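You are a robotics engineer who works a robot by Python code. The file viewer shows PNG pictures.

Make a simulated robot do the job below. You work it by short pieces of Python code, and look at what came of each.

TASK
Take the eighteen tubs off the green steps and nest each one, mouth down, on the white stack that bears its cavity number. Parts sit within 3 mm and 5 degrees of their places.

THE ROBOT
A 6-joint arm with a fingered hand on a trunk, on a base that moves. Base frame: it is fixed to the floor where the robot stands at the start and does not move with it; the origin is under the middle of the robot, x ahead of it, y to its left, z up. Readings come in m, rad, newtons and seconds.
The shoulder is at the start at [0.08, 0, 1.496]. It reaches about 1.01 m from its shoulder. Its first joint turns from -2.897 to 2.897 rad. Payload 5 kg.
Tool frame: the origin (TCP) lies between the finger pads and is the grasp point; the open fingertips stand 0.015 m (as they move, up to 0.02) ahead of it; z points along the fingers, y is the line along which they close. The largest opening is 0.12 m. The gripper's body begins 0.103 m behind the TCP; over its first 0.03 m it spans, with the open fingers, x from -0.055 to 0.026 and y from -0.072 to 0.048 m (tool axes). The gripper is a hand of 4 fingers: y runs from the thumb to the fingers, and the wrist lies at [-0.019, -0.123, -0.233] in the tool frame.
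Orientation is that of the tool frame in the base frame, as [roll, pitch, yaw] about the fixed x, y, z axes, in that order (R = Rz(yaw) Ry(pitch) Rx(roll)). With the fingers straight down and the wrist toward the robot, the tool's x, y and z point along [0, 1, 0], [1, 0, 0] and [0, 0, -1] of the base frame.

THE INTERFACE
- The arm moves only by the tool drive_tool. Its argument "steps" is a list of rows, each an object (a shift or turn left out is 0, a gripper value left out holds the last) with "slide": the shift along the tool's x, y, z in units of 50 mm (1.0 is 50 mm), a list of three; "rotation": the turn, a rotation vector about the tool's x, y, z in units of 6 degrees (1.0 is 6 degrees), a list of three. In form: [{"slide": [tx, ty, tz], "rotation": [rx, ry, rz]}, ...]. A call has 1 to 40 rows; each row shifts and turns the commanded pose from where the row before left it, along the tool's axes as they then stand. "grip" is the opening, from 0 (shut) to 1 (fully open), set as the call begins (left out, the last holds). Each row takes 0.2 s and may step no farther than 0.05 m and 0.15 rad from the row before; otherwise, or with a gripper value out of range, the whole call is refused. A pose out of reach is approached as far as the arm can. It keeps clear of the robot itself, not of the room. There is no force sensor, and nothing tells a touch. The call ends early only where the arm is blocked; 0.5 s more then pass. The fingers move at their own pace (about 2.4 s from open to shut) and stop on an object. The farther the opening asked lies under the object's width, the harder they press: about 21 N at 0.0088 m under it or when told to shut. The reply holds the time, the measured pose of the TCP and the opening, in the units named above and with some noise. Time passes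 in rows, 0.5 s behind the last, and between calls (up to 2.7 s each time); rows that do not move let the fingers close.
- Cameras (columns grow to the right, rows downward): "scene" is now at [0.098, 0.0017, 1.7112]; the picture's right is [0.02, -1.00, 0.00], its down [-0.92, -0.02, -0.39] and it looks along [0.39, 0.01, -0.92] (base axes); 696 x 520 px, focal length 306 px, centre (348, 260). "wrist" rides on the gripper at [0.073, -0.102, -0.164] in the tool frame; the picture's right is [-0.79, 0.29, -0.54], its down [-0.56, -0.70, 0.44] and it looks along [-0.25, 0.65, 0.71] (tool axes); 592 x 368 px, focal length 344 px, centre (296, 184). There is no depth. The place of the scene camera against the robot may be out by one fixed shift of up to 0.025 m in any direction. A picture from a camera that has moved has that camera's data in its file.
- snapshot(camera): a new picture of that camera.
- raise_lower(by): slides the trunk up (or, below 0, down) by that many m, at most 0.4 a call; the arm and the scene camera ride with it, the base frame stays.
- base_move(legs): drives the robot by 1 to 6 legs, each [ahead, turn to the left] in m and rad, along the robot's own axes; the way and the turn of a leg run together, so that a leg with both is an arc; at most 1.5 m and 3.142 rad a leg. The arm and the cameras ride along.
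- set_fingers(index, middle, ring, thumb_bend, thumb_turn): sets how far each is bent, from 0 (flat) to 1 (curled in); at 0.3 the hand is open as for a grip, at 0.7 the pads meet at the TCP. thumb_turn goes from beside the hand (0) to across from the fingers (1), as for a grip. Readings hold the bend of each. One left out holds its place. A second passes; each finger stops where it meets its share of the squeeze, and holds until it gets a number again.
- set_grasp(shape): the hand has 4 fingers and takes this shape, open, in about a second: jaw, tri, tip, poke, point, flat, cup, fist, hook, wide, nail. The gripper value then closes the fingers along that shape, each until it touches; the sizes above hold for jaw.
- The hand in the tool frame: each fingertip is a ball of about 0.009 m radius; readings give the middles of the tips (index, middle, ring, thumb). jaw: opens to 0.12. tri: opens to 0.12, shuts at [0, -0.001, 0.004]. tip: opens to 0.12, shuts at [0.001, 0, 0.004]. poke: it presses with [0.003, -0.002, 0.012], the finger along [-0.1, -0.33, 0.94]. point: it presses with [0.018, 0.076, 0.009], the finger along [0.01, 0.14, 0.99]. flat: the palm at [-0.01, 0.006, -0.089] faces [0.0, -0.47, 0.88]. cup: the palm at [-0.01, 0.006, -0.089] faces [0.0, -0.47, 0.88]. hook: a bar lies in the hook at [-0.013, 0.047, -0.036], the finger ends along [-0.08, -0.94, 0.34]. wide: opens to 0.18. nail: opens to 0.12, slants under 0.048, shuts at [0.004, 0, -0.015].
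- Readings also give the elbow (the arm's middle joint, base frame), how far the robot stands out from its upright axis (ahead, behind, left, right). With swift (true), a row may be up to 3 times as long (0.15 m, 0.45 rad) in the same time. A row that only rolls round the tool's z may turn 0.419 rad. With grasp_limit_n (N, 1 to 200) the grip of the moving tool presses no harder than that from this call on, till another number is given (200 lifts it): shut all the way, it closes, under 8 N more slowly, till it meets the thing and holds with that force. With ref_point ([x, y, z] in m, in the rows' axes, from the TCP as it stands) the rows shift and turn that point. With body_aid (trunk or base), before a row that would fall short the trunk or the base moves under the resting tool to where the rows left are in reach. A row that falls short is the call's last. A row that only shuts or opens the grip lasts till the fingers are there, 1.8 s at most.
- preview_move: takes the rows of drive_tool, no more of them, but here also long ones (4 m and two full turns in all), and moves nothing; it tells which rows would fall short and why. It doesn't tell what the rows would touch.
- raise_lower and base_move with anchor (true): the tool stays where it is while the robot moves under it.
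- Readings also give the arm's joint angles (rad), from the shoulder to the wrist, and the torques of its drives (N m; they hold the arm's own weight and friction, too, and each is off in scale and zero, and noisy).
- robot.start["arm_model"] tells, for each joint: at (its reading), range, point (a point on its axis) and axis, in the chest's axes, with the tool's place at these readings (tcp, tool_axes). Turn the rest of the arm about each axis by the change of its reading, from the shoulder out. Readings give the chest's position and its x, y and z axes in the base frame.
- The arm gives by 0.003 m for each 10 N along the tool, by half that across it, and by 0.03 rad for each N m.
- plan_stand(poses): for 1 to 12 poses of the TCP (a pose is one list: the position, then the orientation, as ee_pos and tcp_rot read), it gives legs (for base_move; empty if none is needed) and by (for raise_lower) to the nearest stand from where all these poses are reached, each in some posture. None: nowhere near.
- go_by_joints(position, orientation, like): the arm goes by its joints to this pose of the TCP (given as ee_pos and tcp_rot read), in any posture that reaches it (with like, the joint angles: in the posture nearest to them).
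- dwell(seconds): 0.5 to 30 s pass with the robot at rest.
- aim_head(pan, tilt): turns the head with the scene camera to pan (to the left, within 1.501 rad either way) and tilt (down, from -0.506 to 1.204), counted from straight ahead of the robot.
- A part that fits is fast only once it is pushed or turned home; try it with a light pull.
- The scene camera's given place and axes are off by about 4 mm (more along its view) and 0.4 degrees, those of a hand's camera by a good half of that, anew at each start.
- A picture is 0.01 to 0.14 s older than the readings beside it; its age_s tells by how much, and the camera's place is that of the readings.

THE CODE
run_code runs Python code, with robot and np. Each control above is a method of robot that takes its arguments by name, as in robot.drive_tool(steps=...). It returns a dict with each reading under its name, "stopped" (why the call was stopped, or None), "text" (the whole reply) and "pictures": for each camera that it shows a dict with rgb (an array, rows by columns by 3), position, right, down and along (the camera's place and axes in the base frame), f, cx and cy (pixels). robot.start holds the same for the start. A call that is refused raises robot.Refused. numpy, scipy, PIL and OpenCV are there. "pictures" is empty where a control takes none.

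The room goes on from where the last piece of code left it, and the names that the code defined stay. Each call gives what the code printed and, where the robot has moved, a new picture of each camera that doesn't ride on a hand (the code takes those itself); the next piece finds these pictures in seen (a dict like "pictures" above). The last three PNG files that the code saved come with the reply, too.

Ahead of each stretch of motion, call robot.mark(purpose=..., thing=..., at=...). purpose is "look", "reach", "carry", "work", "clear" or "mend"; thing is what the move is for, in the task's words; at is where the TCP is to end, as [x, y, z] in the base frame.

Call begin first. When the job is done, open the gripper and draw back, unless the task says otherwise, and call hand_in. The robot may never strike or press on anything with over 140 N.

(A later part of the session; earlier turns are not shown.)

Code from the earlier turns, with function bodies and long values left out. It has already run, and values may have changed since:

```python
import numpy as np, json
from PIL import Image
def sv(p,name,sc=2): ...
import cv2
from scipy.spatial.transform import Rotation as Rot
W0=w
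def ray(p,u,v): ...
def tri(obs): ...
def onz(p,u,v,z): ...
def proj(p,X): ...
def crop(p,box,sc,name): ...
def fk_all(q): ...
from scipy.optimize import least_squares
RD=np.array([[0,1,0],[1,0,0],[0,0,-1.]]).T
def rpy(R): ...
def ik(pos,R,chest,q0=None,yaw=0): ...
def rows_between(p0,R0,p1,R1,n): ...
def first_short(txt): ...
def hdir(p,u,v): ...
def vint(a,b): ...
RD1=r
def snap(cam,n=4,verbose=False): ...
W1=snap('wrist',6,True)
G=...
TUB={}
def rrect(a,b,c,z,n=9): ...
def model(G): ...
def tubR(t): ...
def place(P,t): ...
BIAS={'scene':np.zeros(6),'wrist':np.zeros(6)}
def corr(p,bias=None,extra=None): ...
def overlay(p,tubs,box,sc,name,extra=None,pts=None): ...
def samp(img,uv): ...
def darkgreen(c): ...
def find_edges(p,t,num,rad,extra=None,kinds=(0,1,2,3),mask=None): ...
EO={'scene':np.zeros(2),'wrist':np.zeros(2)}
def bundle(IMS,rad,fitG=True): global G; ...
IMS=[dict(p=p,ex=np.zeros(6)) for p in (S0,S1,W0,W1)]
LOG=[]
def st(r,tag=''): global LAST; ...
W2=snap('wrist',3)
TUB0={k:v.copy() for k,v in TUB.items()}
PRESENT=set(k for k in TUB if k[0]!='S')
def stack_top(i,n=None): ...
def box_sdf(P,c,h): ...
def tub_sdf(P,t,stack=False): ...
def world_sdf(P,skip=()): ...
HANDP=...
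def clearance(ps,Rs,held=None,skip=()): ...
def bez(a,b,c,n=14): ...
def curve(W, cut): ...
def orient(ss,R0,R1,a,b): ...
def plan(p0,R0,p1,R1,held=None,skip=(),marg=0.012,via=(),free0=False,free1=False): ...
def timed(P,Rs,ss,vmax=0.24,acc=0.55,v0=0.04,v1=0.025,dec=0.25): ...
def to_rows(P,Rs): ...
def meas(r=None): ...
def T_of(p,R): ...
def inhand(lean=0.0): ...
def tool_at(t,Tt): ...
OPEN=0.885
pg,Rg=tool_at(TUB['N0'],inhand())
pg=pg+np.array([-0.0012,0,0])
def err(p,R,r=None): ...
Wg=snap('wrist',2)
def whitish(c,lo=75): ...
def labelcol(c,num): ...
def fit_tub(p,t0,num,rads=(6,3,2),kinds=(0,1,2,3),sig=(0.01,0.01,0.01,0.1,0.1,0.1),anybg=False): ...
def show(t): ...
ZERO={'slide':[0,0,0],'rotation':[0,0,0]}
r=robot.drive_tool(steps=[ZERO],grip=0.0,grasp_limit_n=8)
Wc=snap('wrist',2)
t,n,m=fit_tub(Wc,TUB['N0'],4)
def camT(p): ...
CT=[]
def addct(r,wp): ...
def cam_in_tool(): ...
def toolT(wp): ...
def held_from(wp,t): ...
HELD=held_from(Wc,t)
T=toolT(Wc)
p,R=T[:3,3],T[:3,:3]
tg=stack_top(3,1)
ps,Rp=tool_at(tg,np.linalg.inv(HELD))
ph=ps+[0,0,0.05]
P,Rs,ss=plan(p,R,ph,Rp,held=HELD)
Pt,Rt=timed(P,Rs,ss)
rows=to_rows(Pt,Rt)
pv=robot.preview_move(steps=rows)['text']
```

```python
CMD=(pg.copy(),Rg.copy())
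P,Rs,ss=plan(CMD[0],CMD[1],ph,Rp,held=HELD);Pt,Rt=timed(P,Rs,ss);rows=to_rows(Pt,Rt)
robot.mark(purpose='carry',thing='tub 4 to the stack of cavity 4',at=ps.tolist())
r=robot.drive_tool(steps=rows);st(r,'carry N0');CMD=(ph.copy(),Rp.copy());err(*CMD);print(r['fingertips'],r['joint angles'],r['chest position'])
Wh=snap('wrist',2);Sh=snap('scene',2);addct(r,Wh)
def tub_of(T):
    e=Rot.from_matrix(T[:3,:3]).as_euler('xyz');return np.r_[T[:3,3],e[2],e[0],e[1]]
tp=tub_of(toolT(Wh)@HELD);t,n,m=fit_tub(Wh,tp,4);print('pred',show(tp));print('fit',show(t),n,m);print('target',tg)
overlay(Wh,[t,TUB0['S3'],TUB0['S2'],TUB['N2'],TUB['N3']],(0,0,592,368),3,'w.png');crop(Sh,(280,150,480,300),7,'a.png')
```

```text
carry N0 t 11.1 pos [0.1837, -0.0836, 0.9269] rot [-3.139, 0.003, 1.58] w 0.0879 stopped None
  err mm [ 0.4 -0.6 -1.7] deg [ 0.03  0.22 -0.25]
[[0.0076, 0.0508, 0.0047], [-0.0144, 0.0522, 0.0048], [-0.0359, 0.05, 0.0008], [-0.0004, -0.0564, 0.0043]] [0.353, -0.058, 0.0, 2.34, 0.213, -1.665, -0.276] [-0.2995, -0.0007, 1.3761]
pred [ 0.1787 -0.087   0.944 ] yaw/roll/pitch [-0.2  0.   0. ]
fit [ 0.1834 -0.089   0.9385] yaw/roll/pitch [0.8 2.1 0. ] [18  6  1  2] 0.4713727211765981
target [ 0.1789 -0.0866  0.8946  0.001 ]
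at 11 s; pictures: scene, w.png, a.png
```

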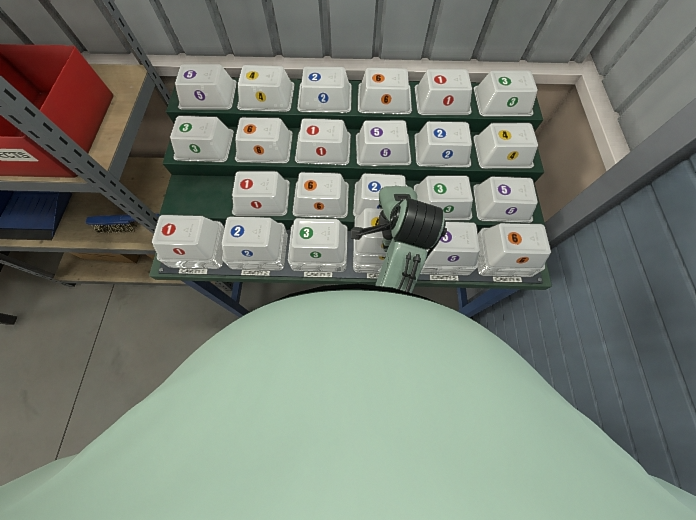

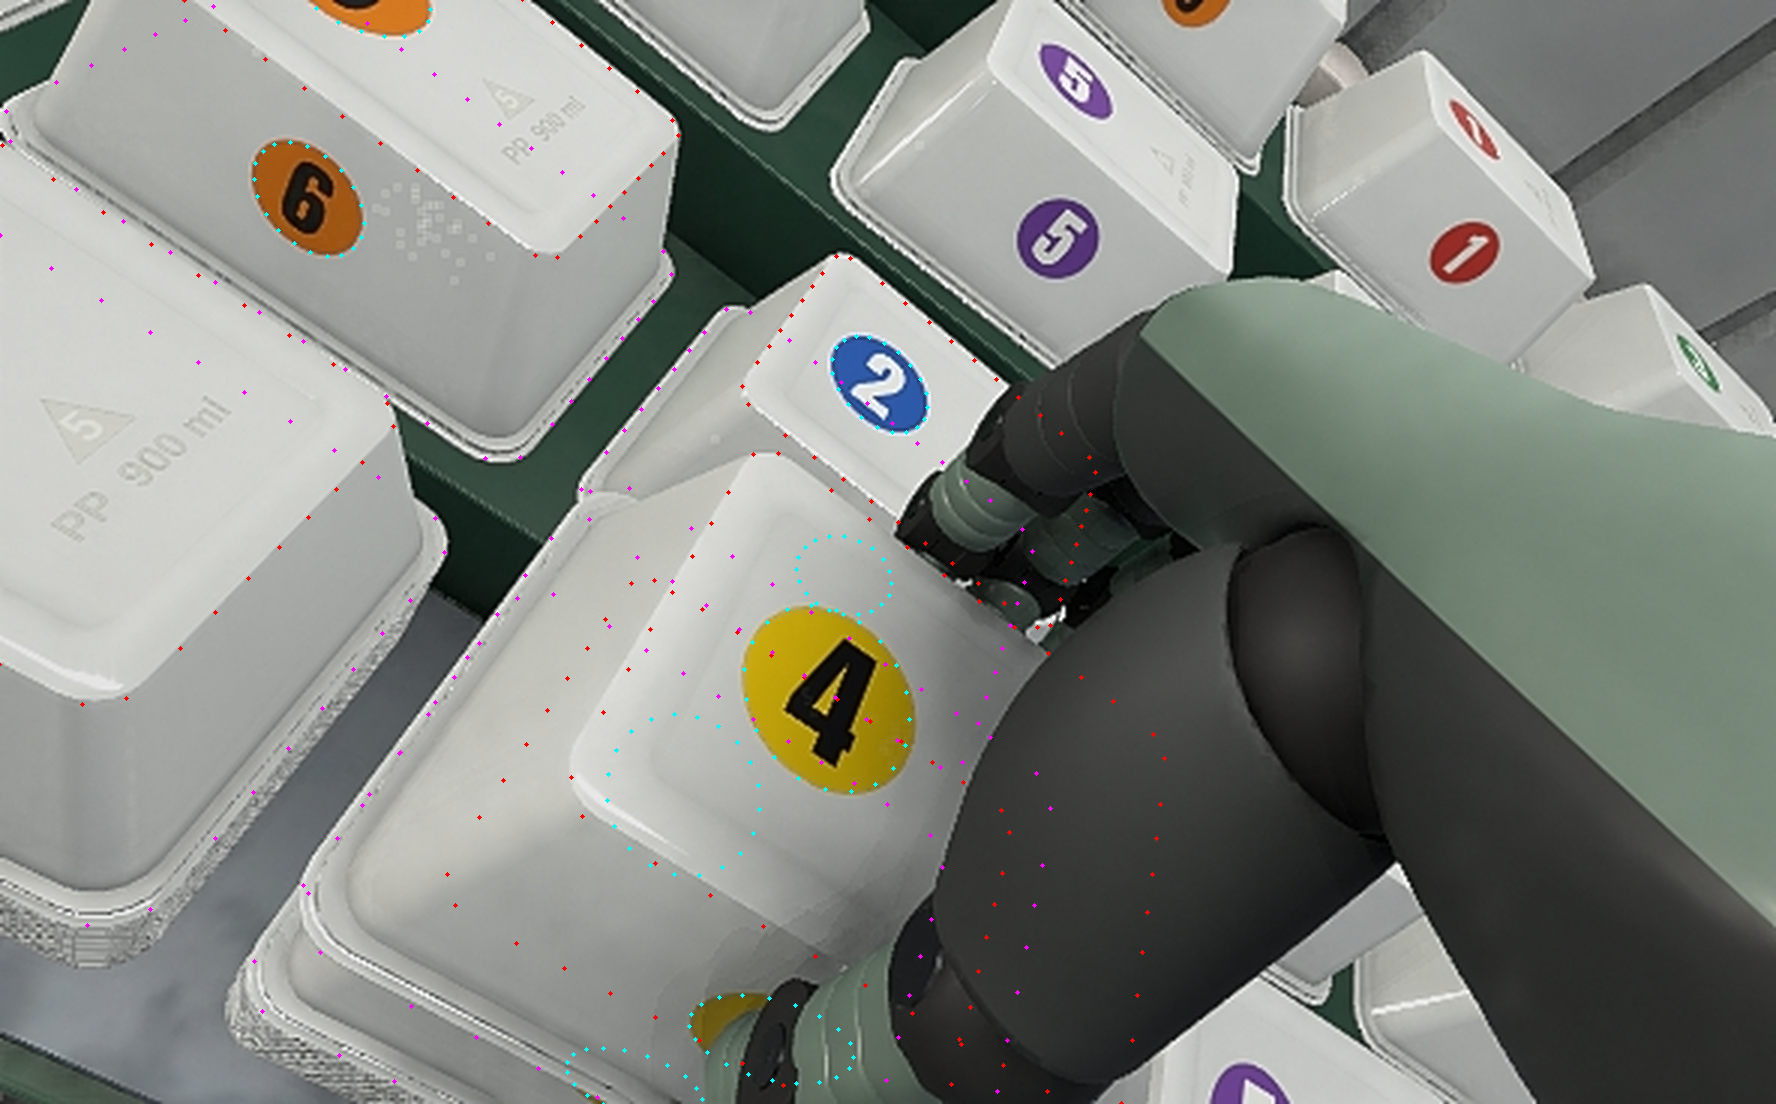

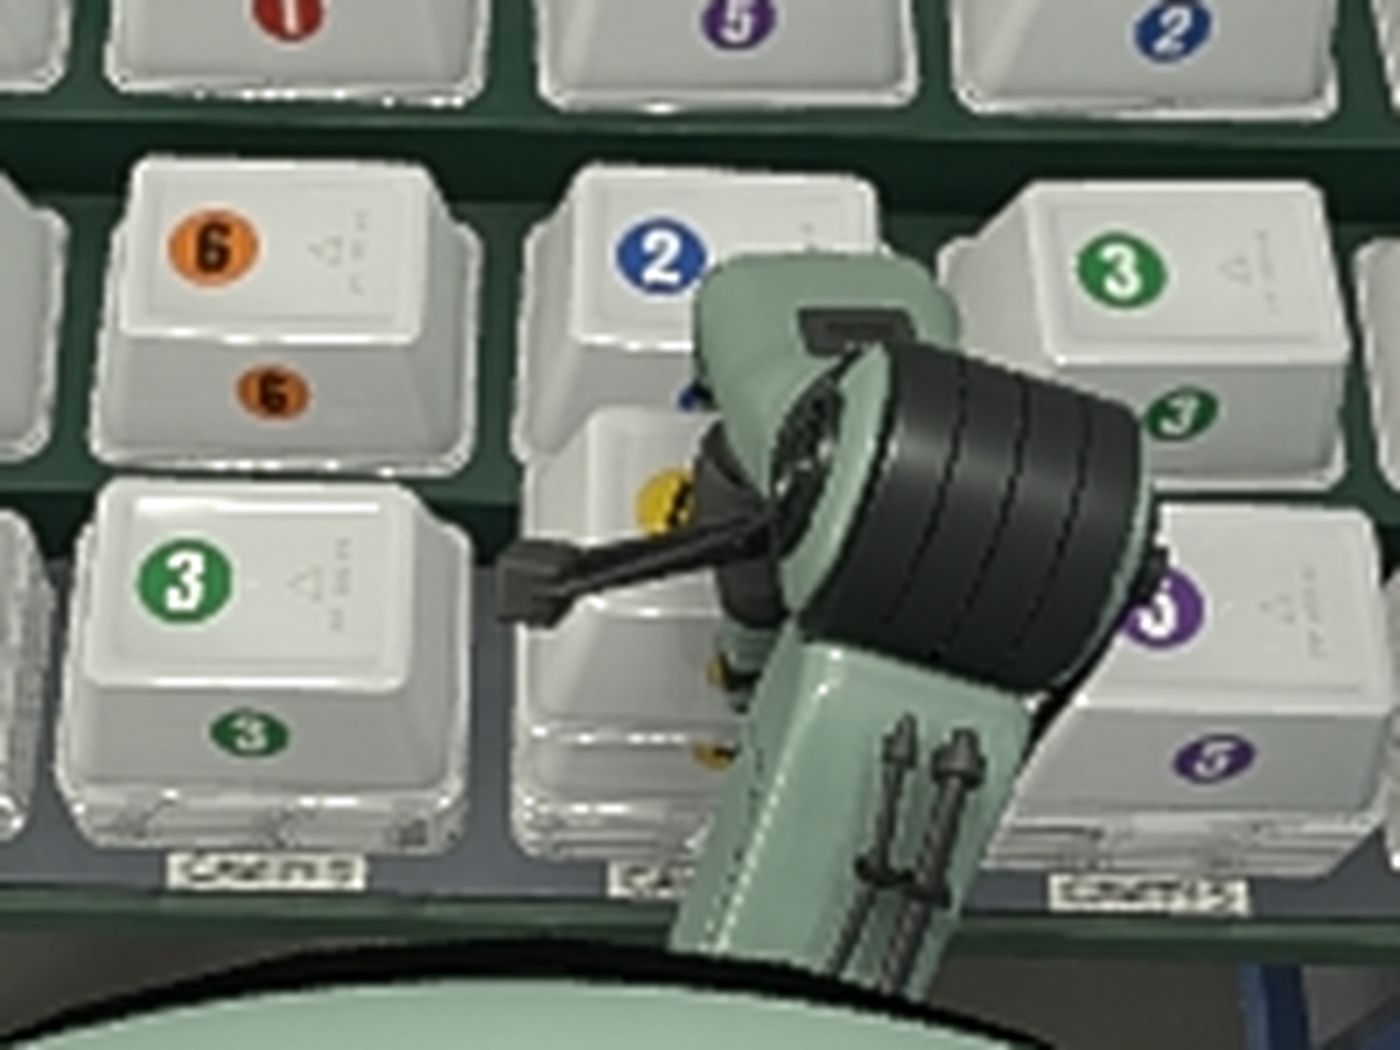

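```python
def darkgreen(c): return c[0]<135
t,n,m=fit_tub(Wh,tub_of(toolT(Wh)@HELD),4,rads=(7,4,2.5,2));print('fit',show(t),n,m)
H2=held_from(Wh,t);print(show(tub_of(np.linalg.inv(T_of([0,0,0],RD.T))@H2)),show(tub_of(np.linalg.inv(T_of([0,0,0],RD.T))@HELD)))
print(np.array([c[:3,3] for c in CT]))
crop(Wh,(0,250,170,368),11,'a.png');overlay(Wh,[t],(70,130,370,368),6,'b.png')
a=Image.fromarray(Wc['rgb']).convert('L');b=Image.fromarray(Wh['rgb']).convert('L')
Image.merge('RGB',(a,b,b)).crop((70,130,400,368)).resize((330*5,238*5),Image.LANCZOS).save('c.png')
```

```text
fit [ 0.183  -0.0892  0.9386] yaw/roll/pitch [ 0.3  2.9 -0.1] [20  7  3  9] 0.6019958859366503
[-0.0002 -0.0059  0.0106] yaw/roll/pitch [-0.2  3.1 -0.1] [-0.0044 -0.0036  0.016 ] yaw/roll/pitch [-0.7  0.2  0.1]
[[ 0.0727 -0.1025 -0.1636]
 [ 0.0736 -0.1021 -0.1641]
 [ 0.0734 -0.1024 -0.1636]
 [ 0.0734 -0.1018 -0.1638]
 [ 0.0735 -0.1017 -0.1639]
 [ 0.0737 -0.1034 -0.1647]]
at 11 s; pictures: a.png, b.png, c.png
```

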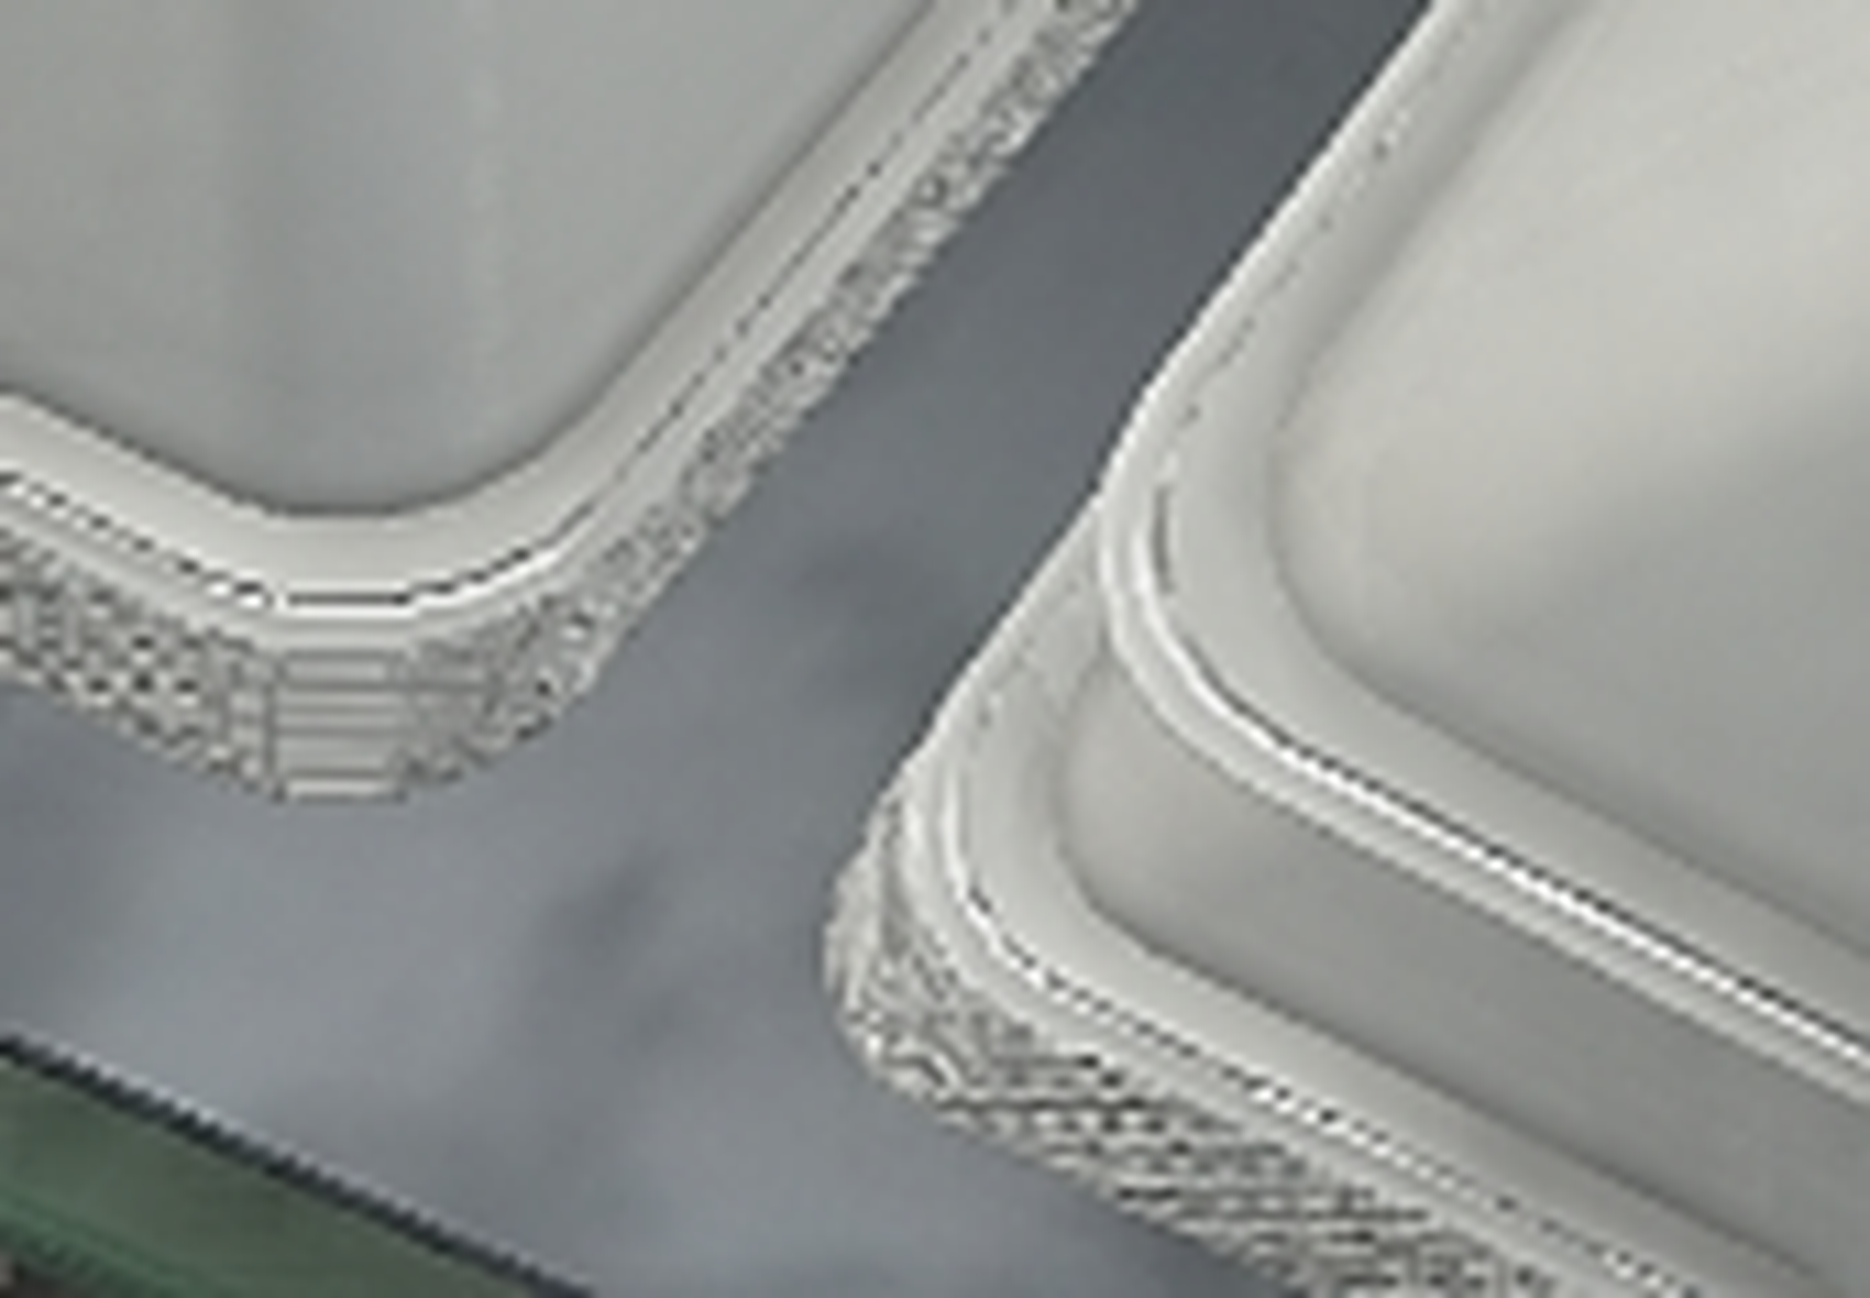

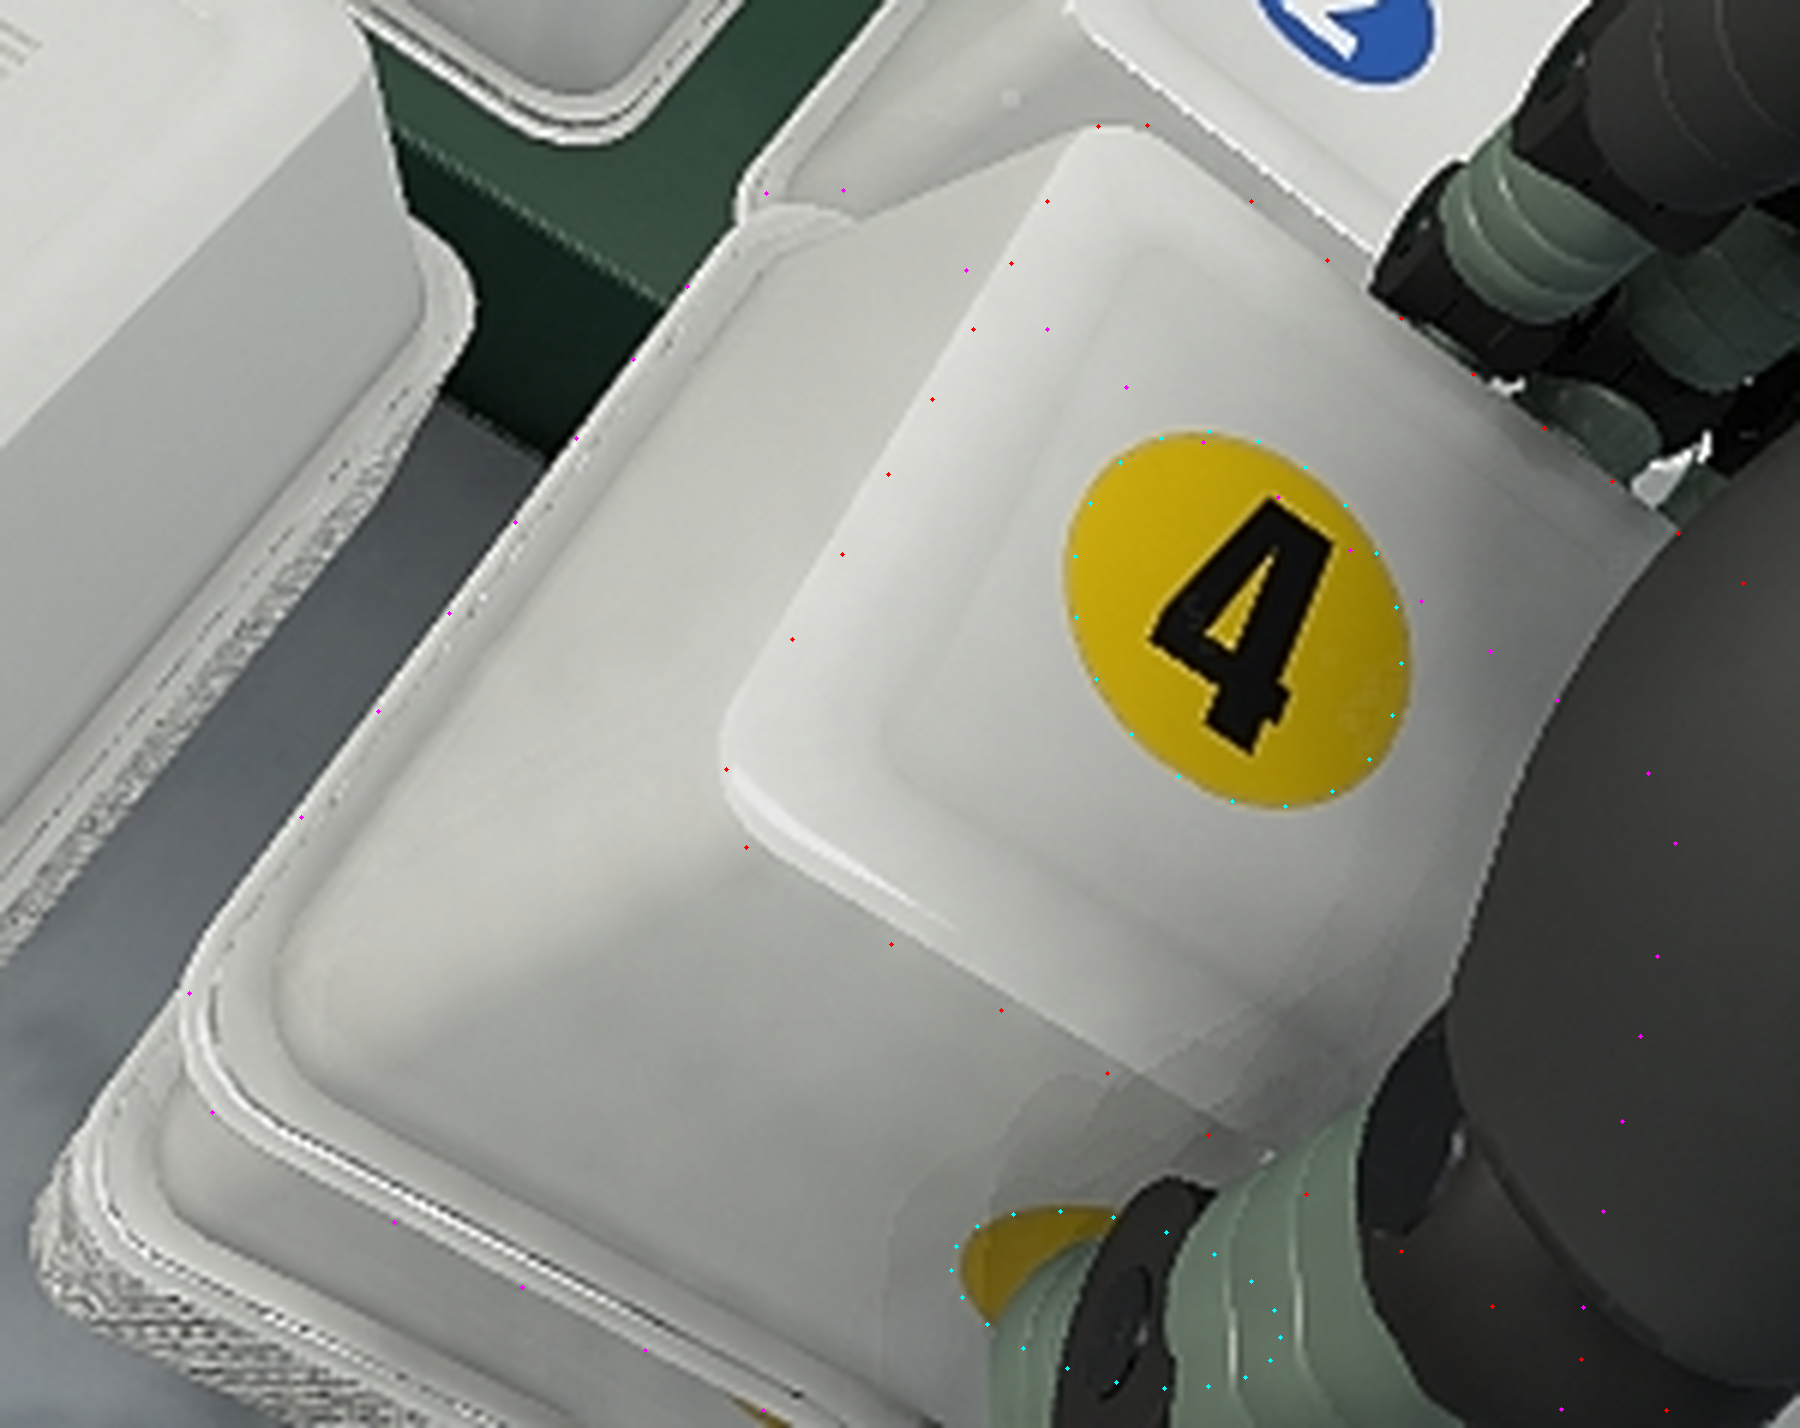

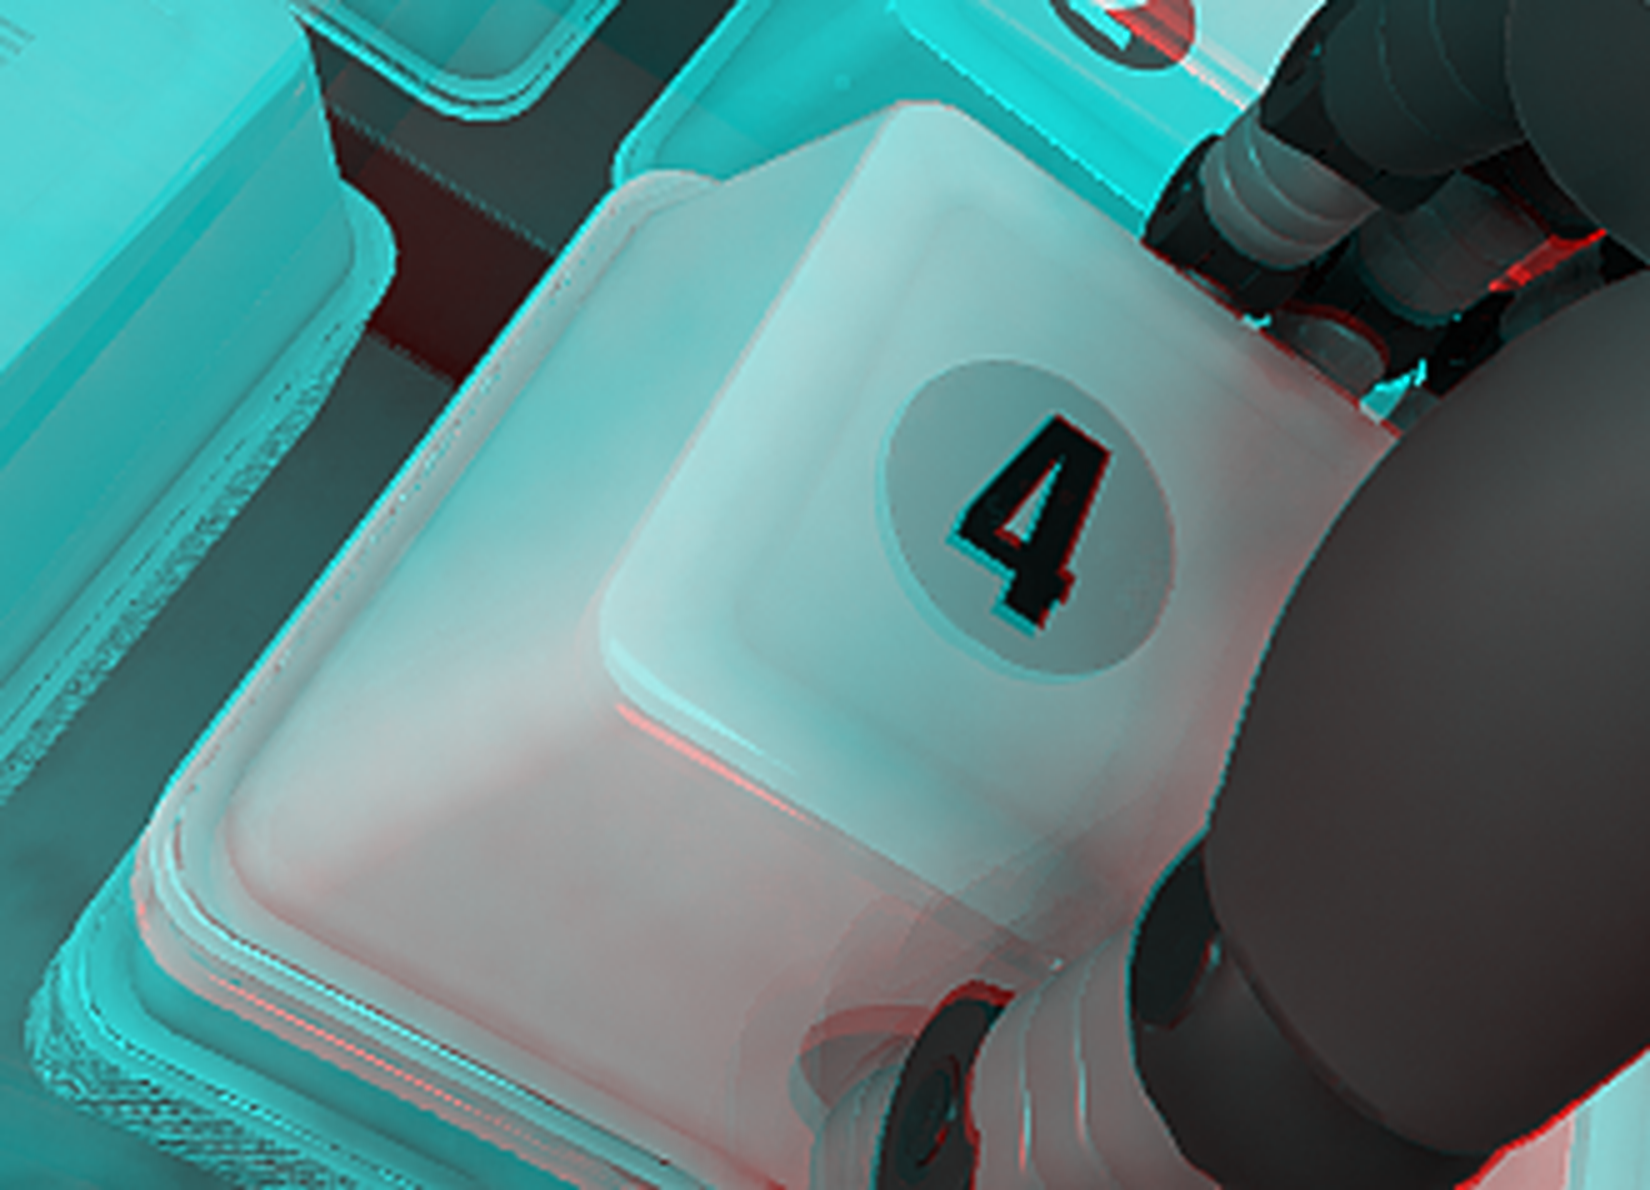

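```python
# line constraints picked by hand in the 6x crop (offset 70,130)
def c6(*a): return np.array(a,float).reshape(-1,2)/6+[70,130]
def dense_curves():
    out={}
    def rr(a,b,c,z):
        an=np.linspace(0,np.pi/2,12);L=[]
        for k,(sx,sy) in enumerate(((1,1),(-1,1),(-1,-1),(1,-1))):
            L.append(np.c_[sx*(a-c)+c*np.cos(an+k*np.pi/2),sy*(b-c)+c*np.sin(an+k*np.pi/2),np.full(12,z)])
        L=np.concatenate(L);return np.r_[L,L[:1]]
    out['top']=rr(G['a'],G['b'],G['c'],-0.001);out['rim']=rr(G['A'],G['B'],G['C'],-G['H']);return out
crop(Wc,(70,130,370,368),6,'a.png');crop(Wh,(70,130,370,368),6,'b.png')
for nm,im in (('Wc',Wc),('Wh',Wh)):
    a=im['rgb'].astype(float);m=((a[...,0]>1.6*a[...,2])&(a[...,1]>1.4*a[...,2])&(a[...,0]>60)).astype(np.uint8)
    cs,_=cv2.findContours(m,cv2.RETR_EXTERNAL,cv2.CHAIN_APPROX_NONE)
    for c in cs:
        if len(c)>100 and 240<c[:,0,0].mean()<320: print(nm,cv2.fitEllipse(c),cv2.contourArea(c))
for kinds in ((0,),(0,1),(0,1,2)):
    print(kinds,[ (show(x[0]),x[1],round(x[2],2)) for x in (fit_tub(Wc,TUB['N0']+[-0.005,0,0,0],4,kinds=kinds,sig=(.01,.01,.01,.01,.01,.01)),fit_tub(Wh,tp,4,kinds=kinds,sig=(.01,.01,.01,.01,.01,.01)))])
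print(show(tp))
```

```text
Wc ((273.92681884765625, 233.99073791503906), (53.905616760253906, 67.40678405761719), 146.79238891601562) 2852.0
Wh ((275.88250732421875, 232.99562072753906), (50.82805252075195, 66.68219757080078), 144.40451049804688) 2660.5
(0,) [('[0.3251 0.4575 0.8843] yaw/roll/pitch [-2.3 -0.1  0.5]', array([20,  0,  0,  0]), np.float64(0.1)), ('[ 0.1803 -0.088   0.9435] yaw/roll/pitch [-0.2 -0.3  1.8]', array([20,  0,  0,  0]), np.float64(0.22))]
(0, 1) [('[0.3255 0.4572 0.8834] yaw/roll/pitch [-2.8 -0.2 -0.1]', array([20,  6,  0,  0]), np.float64(0.2)), ('[ 0.1827 -0.0893  0.9396] yaw/roll/pitch [-1.1 -0.4  0. ]', array([20,  7,  0,  0]), np.float64(0.39))]
(0, 1, 2) [('[0.3255 0.4572 0.8834] yaw/roll/pitch [-2.7 -0.  -0.1]', array([20,  6,  5,  0]), np.float64(0.19)), ('[ 0.1828 -0.0893  0.9394] yaw/roll/pitch [-1.2 -0.4  0.3]', array([20,  7,  2,  0]), np.float64(0.38))]
[ 0.1787 -0.087   0.944 ] yaw/roll/pitch [-0.2  0.   0. ]
at 11 s; pictures: a.png, b.png
```

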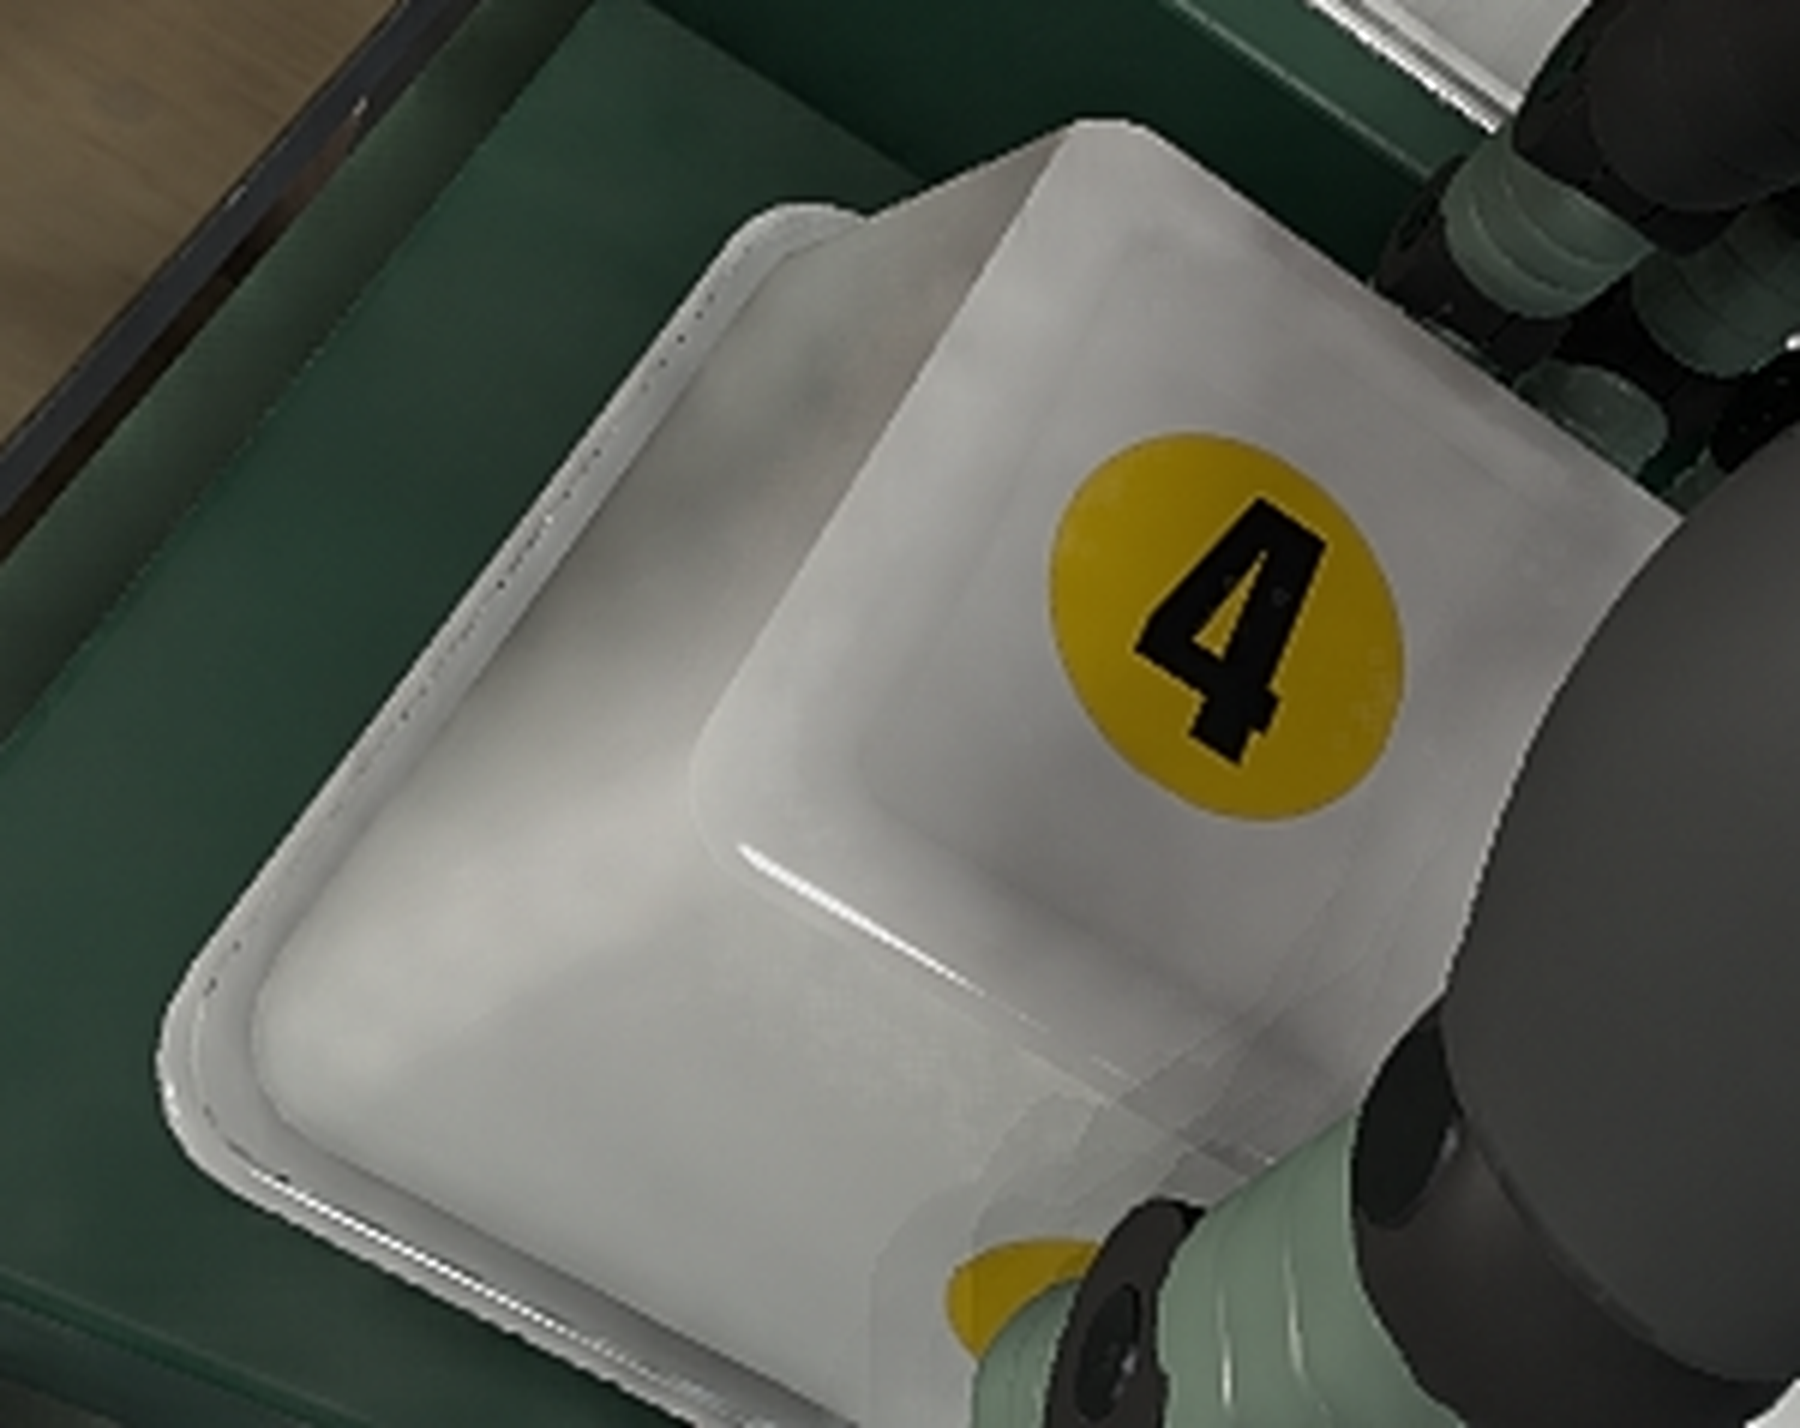

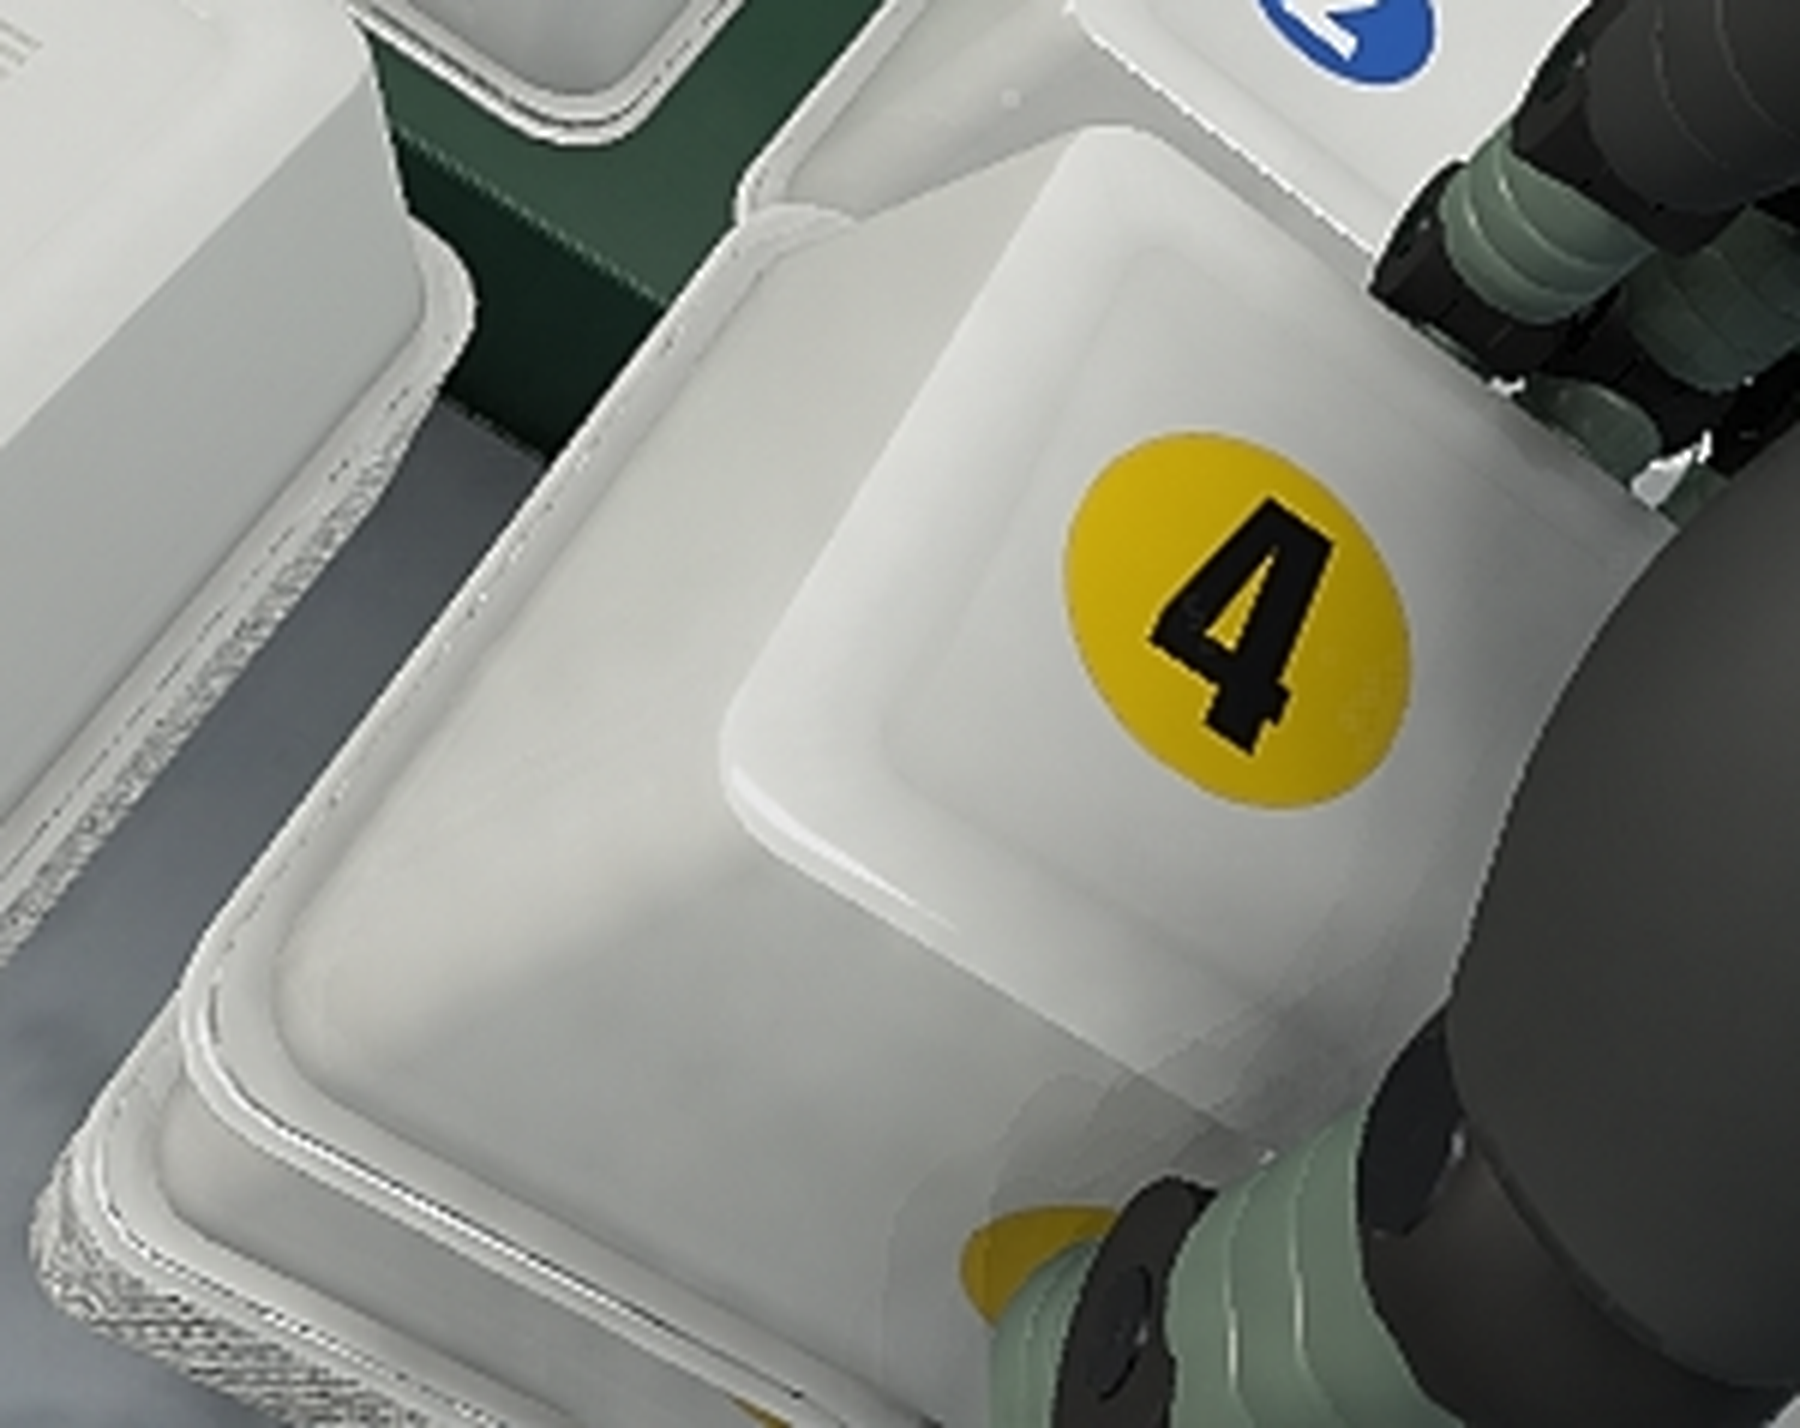

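```python
def place(P,t):
    if len(t)>6: P=P*np.array([t[6],t[7],1])
    return P@tubR(t).T+t[:3]
def fit_tub(p,t0,num,rads=(6,3,2),kinds=(0,1,2,3),sig=(0.01,0.01,0.01,0.1,0.05,0.05,0.05,0.02)):
    t=np.array([0,0,0,0,0,0,1,1.]);t[:len(t0)]=t0;ti=t.copy();q=corr(p);P,N,K=model(G);n_=0;med=9
    for rad in rads:
        e=find_edges(p,t,num,rad,kinds=kinds)
        if len(e)<6: return t,0,9
        j=np.array([x[0] for x in e]);uv=np.array([x[1] for x in e]);n=np.array([x[2] for x in e])
        def f(x,raw=False):
            d=((proj(q,place(P[j],x))-uv)*n).sum(1)+EO[p['cam']][(K[j]>=2).astype(int)]
            if raw: return d
            d=d/0.35;return np.r_[np.sign(d)*np.sqrt(4*(np.sqrt(1+d*d/2)-1)),(x-ti)/np.array(sig)]
        t=least_squares(f,t,x_scale=[1,1,1,10,10,10,10,10]).x;n_=np.bincount(K[j],minlength=4);med=np.median(np.abs(f(t,True)))
    return t,n_,round(float(med),2)
def show(t): return '%s yaw/roll/pitch %s scale %s'%(t[:3].round(4),np.degrees(t[3:6]).round(1),t[6:].round(3))
for nm,im,ti in (('open',Wg,TUB['N0']),('closed',Wc,TUB['N0']+[-0.005,0,0,0]),('hover',Wh,np.r_[tp,0.95,1])):
    t,n,m=fit_tub(im,ti,4);print(nm,show(t),n,m,'| in hand',show(tub_of(T_of([0,0,0],RD)@held_from(im,t))))
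overlay(Wh,[t],(70,130,370,368),6,'b.png')
```

```text
open [0.3306 0.4574 0.8835] yaw/roll/pitch [-2.1  0.1  0.1] scale [1.004 1.002] [20  9  7 15] 0.14 | in hand [ 0.0008 -0.0034  0.0168] yaw/roll/pitch [-0.1  0.   0.1] scale []
closed [0.3243 0.458  0.8853] yaw/roll/pitch [-2.9 -0.1  0. ] scale [0.985 0.997] [20  6  6 14] 0.09 | in hand [-0.0058 -0.0029  0.0182] yaw/roll/pitch [-0.8 -0.1 -0.1] scale []
hover [ 0.1782 -0.087   0.9459] yaw/roll/pitch [-0.3  1.  -0.2] scale [0.942 0.998] [20  6  2 10] 0.09 | in hand [-0.0049 -0.0036  0.0179] yaw/roll/pitch [-0.8  1.2 -0.1] scale []
at 11 s; pictures: b.png
```

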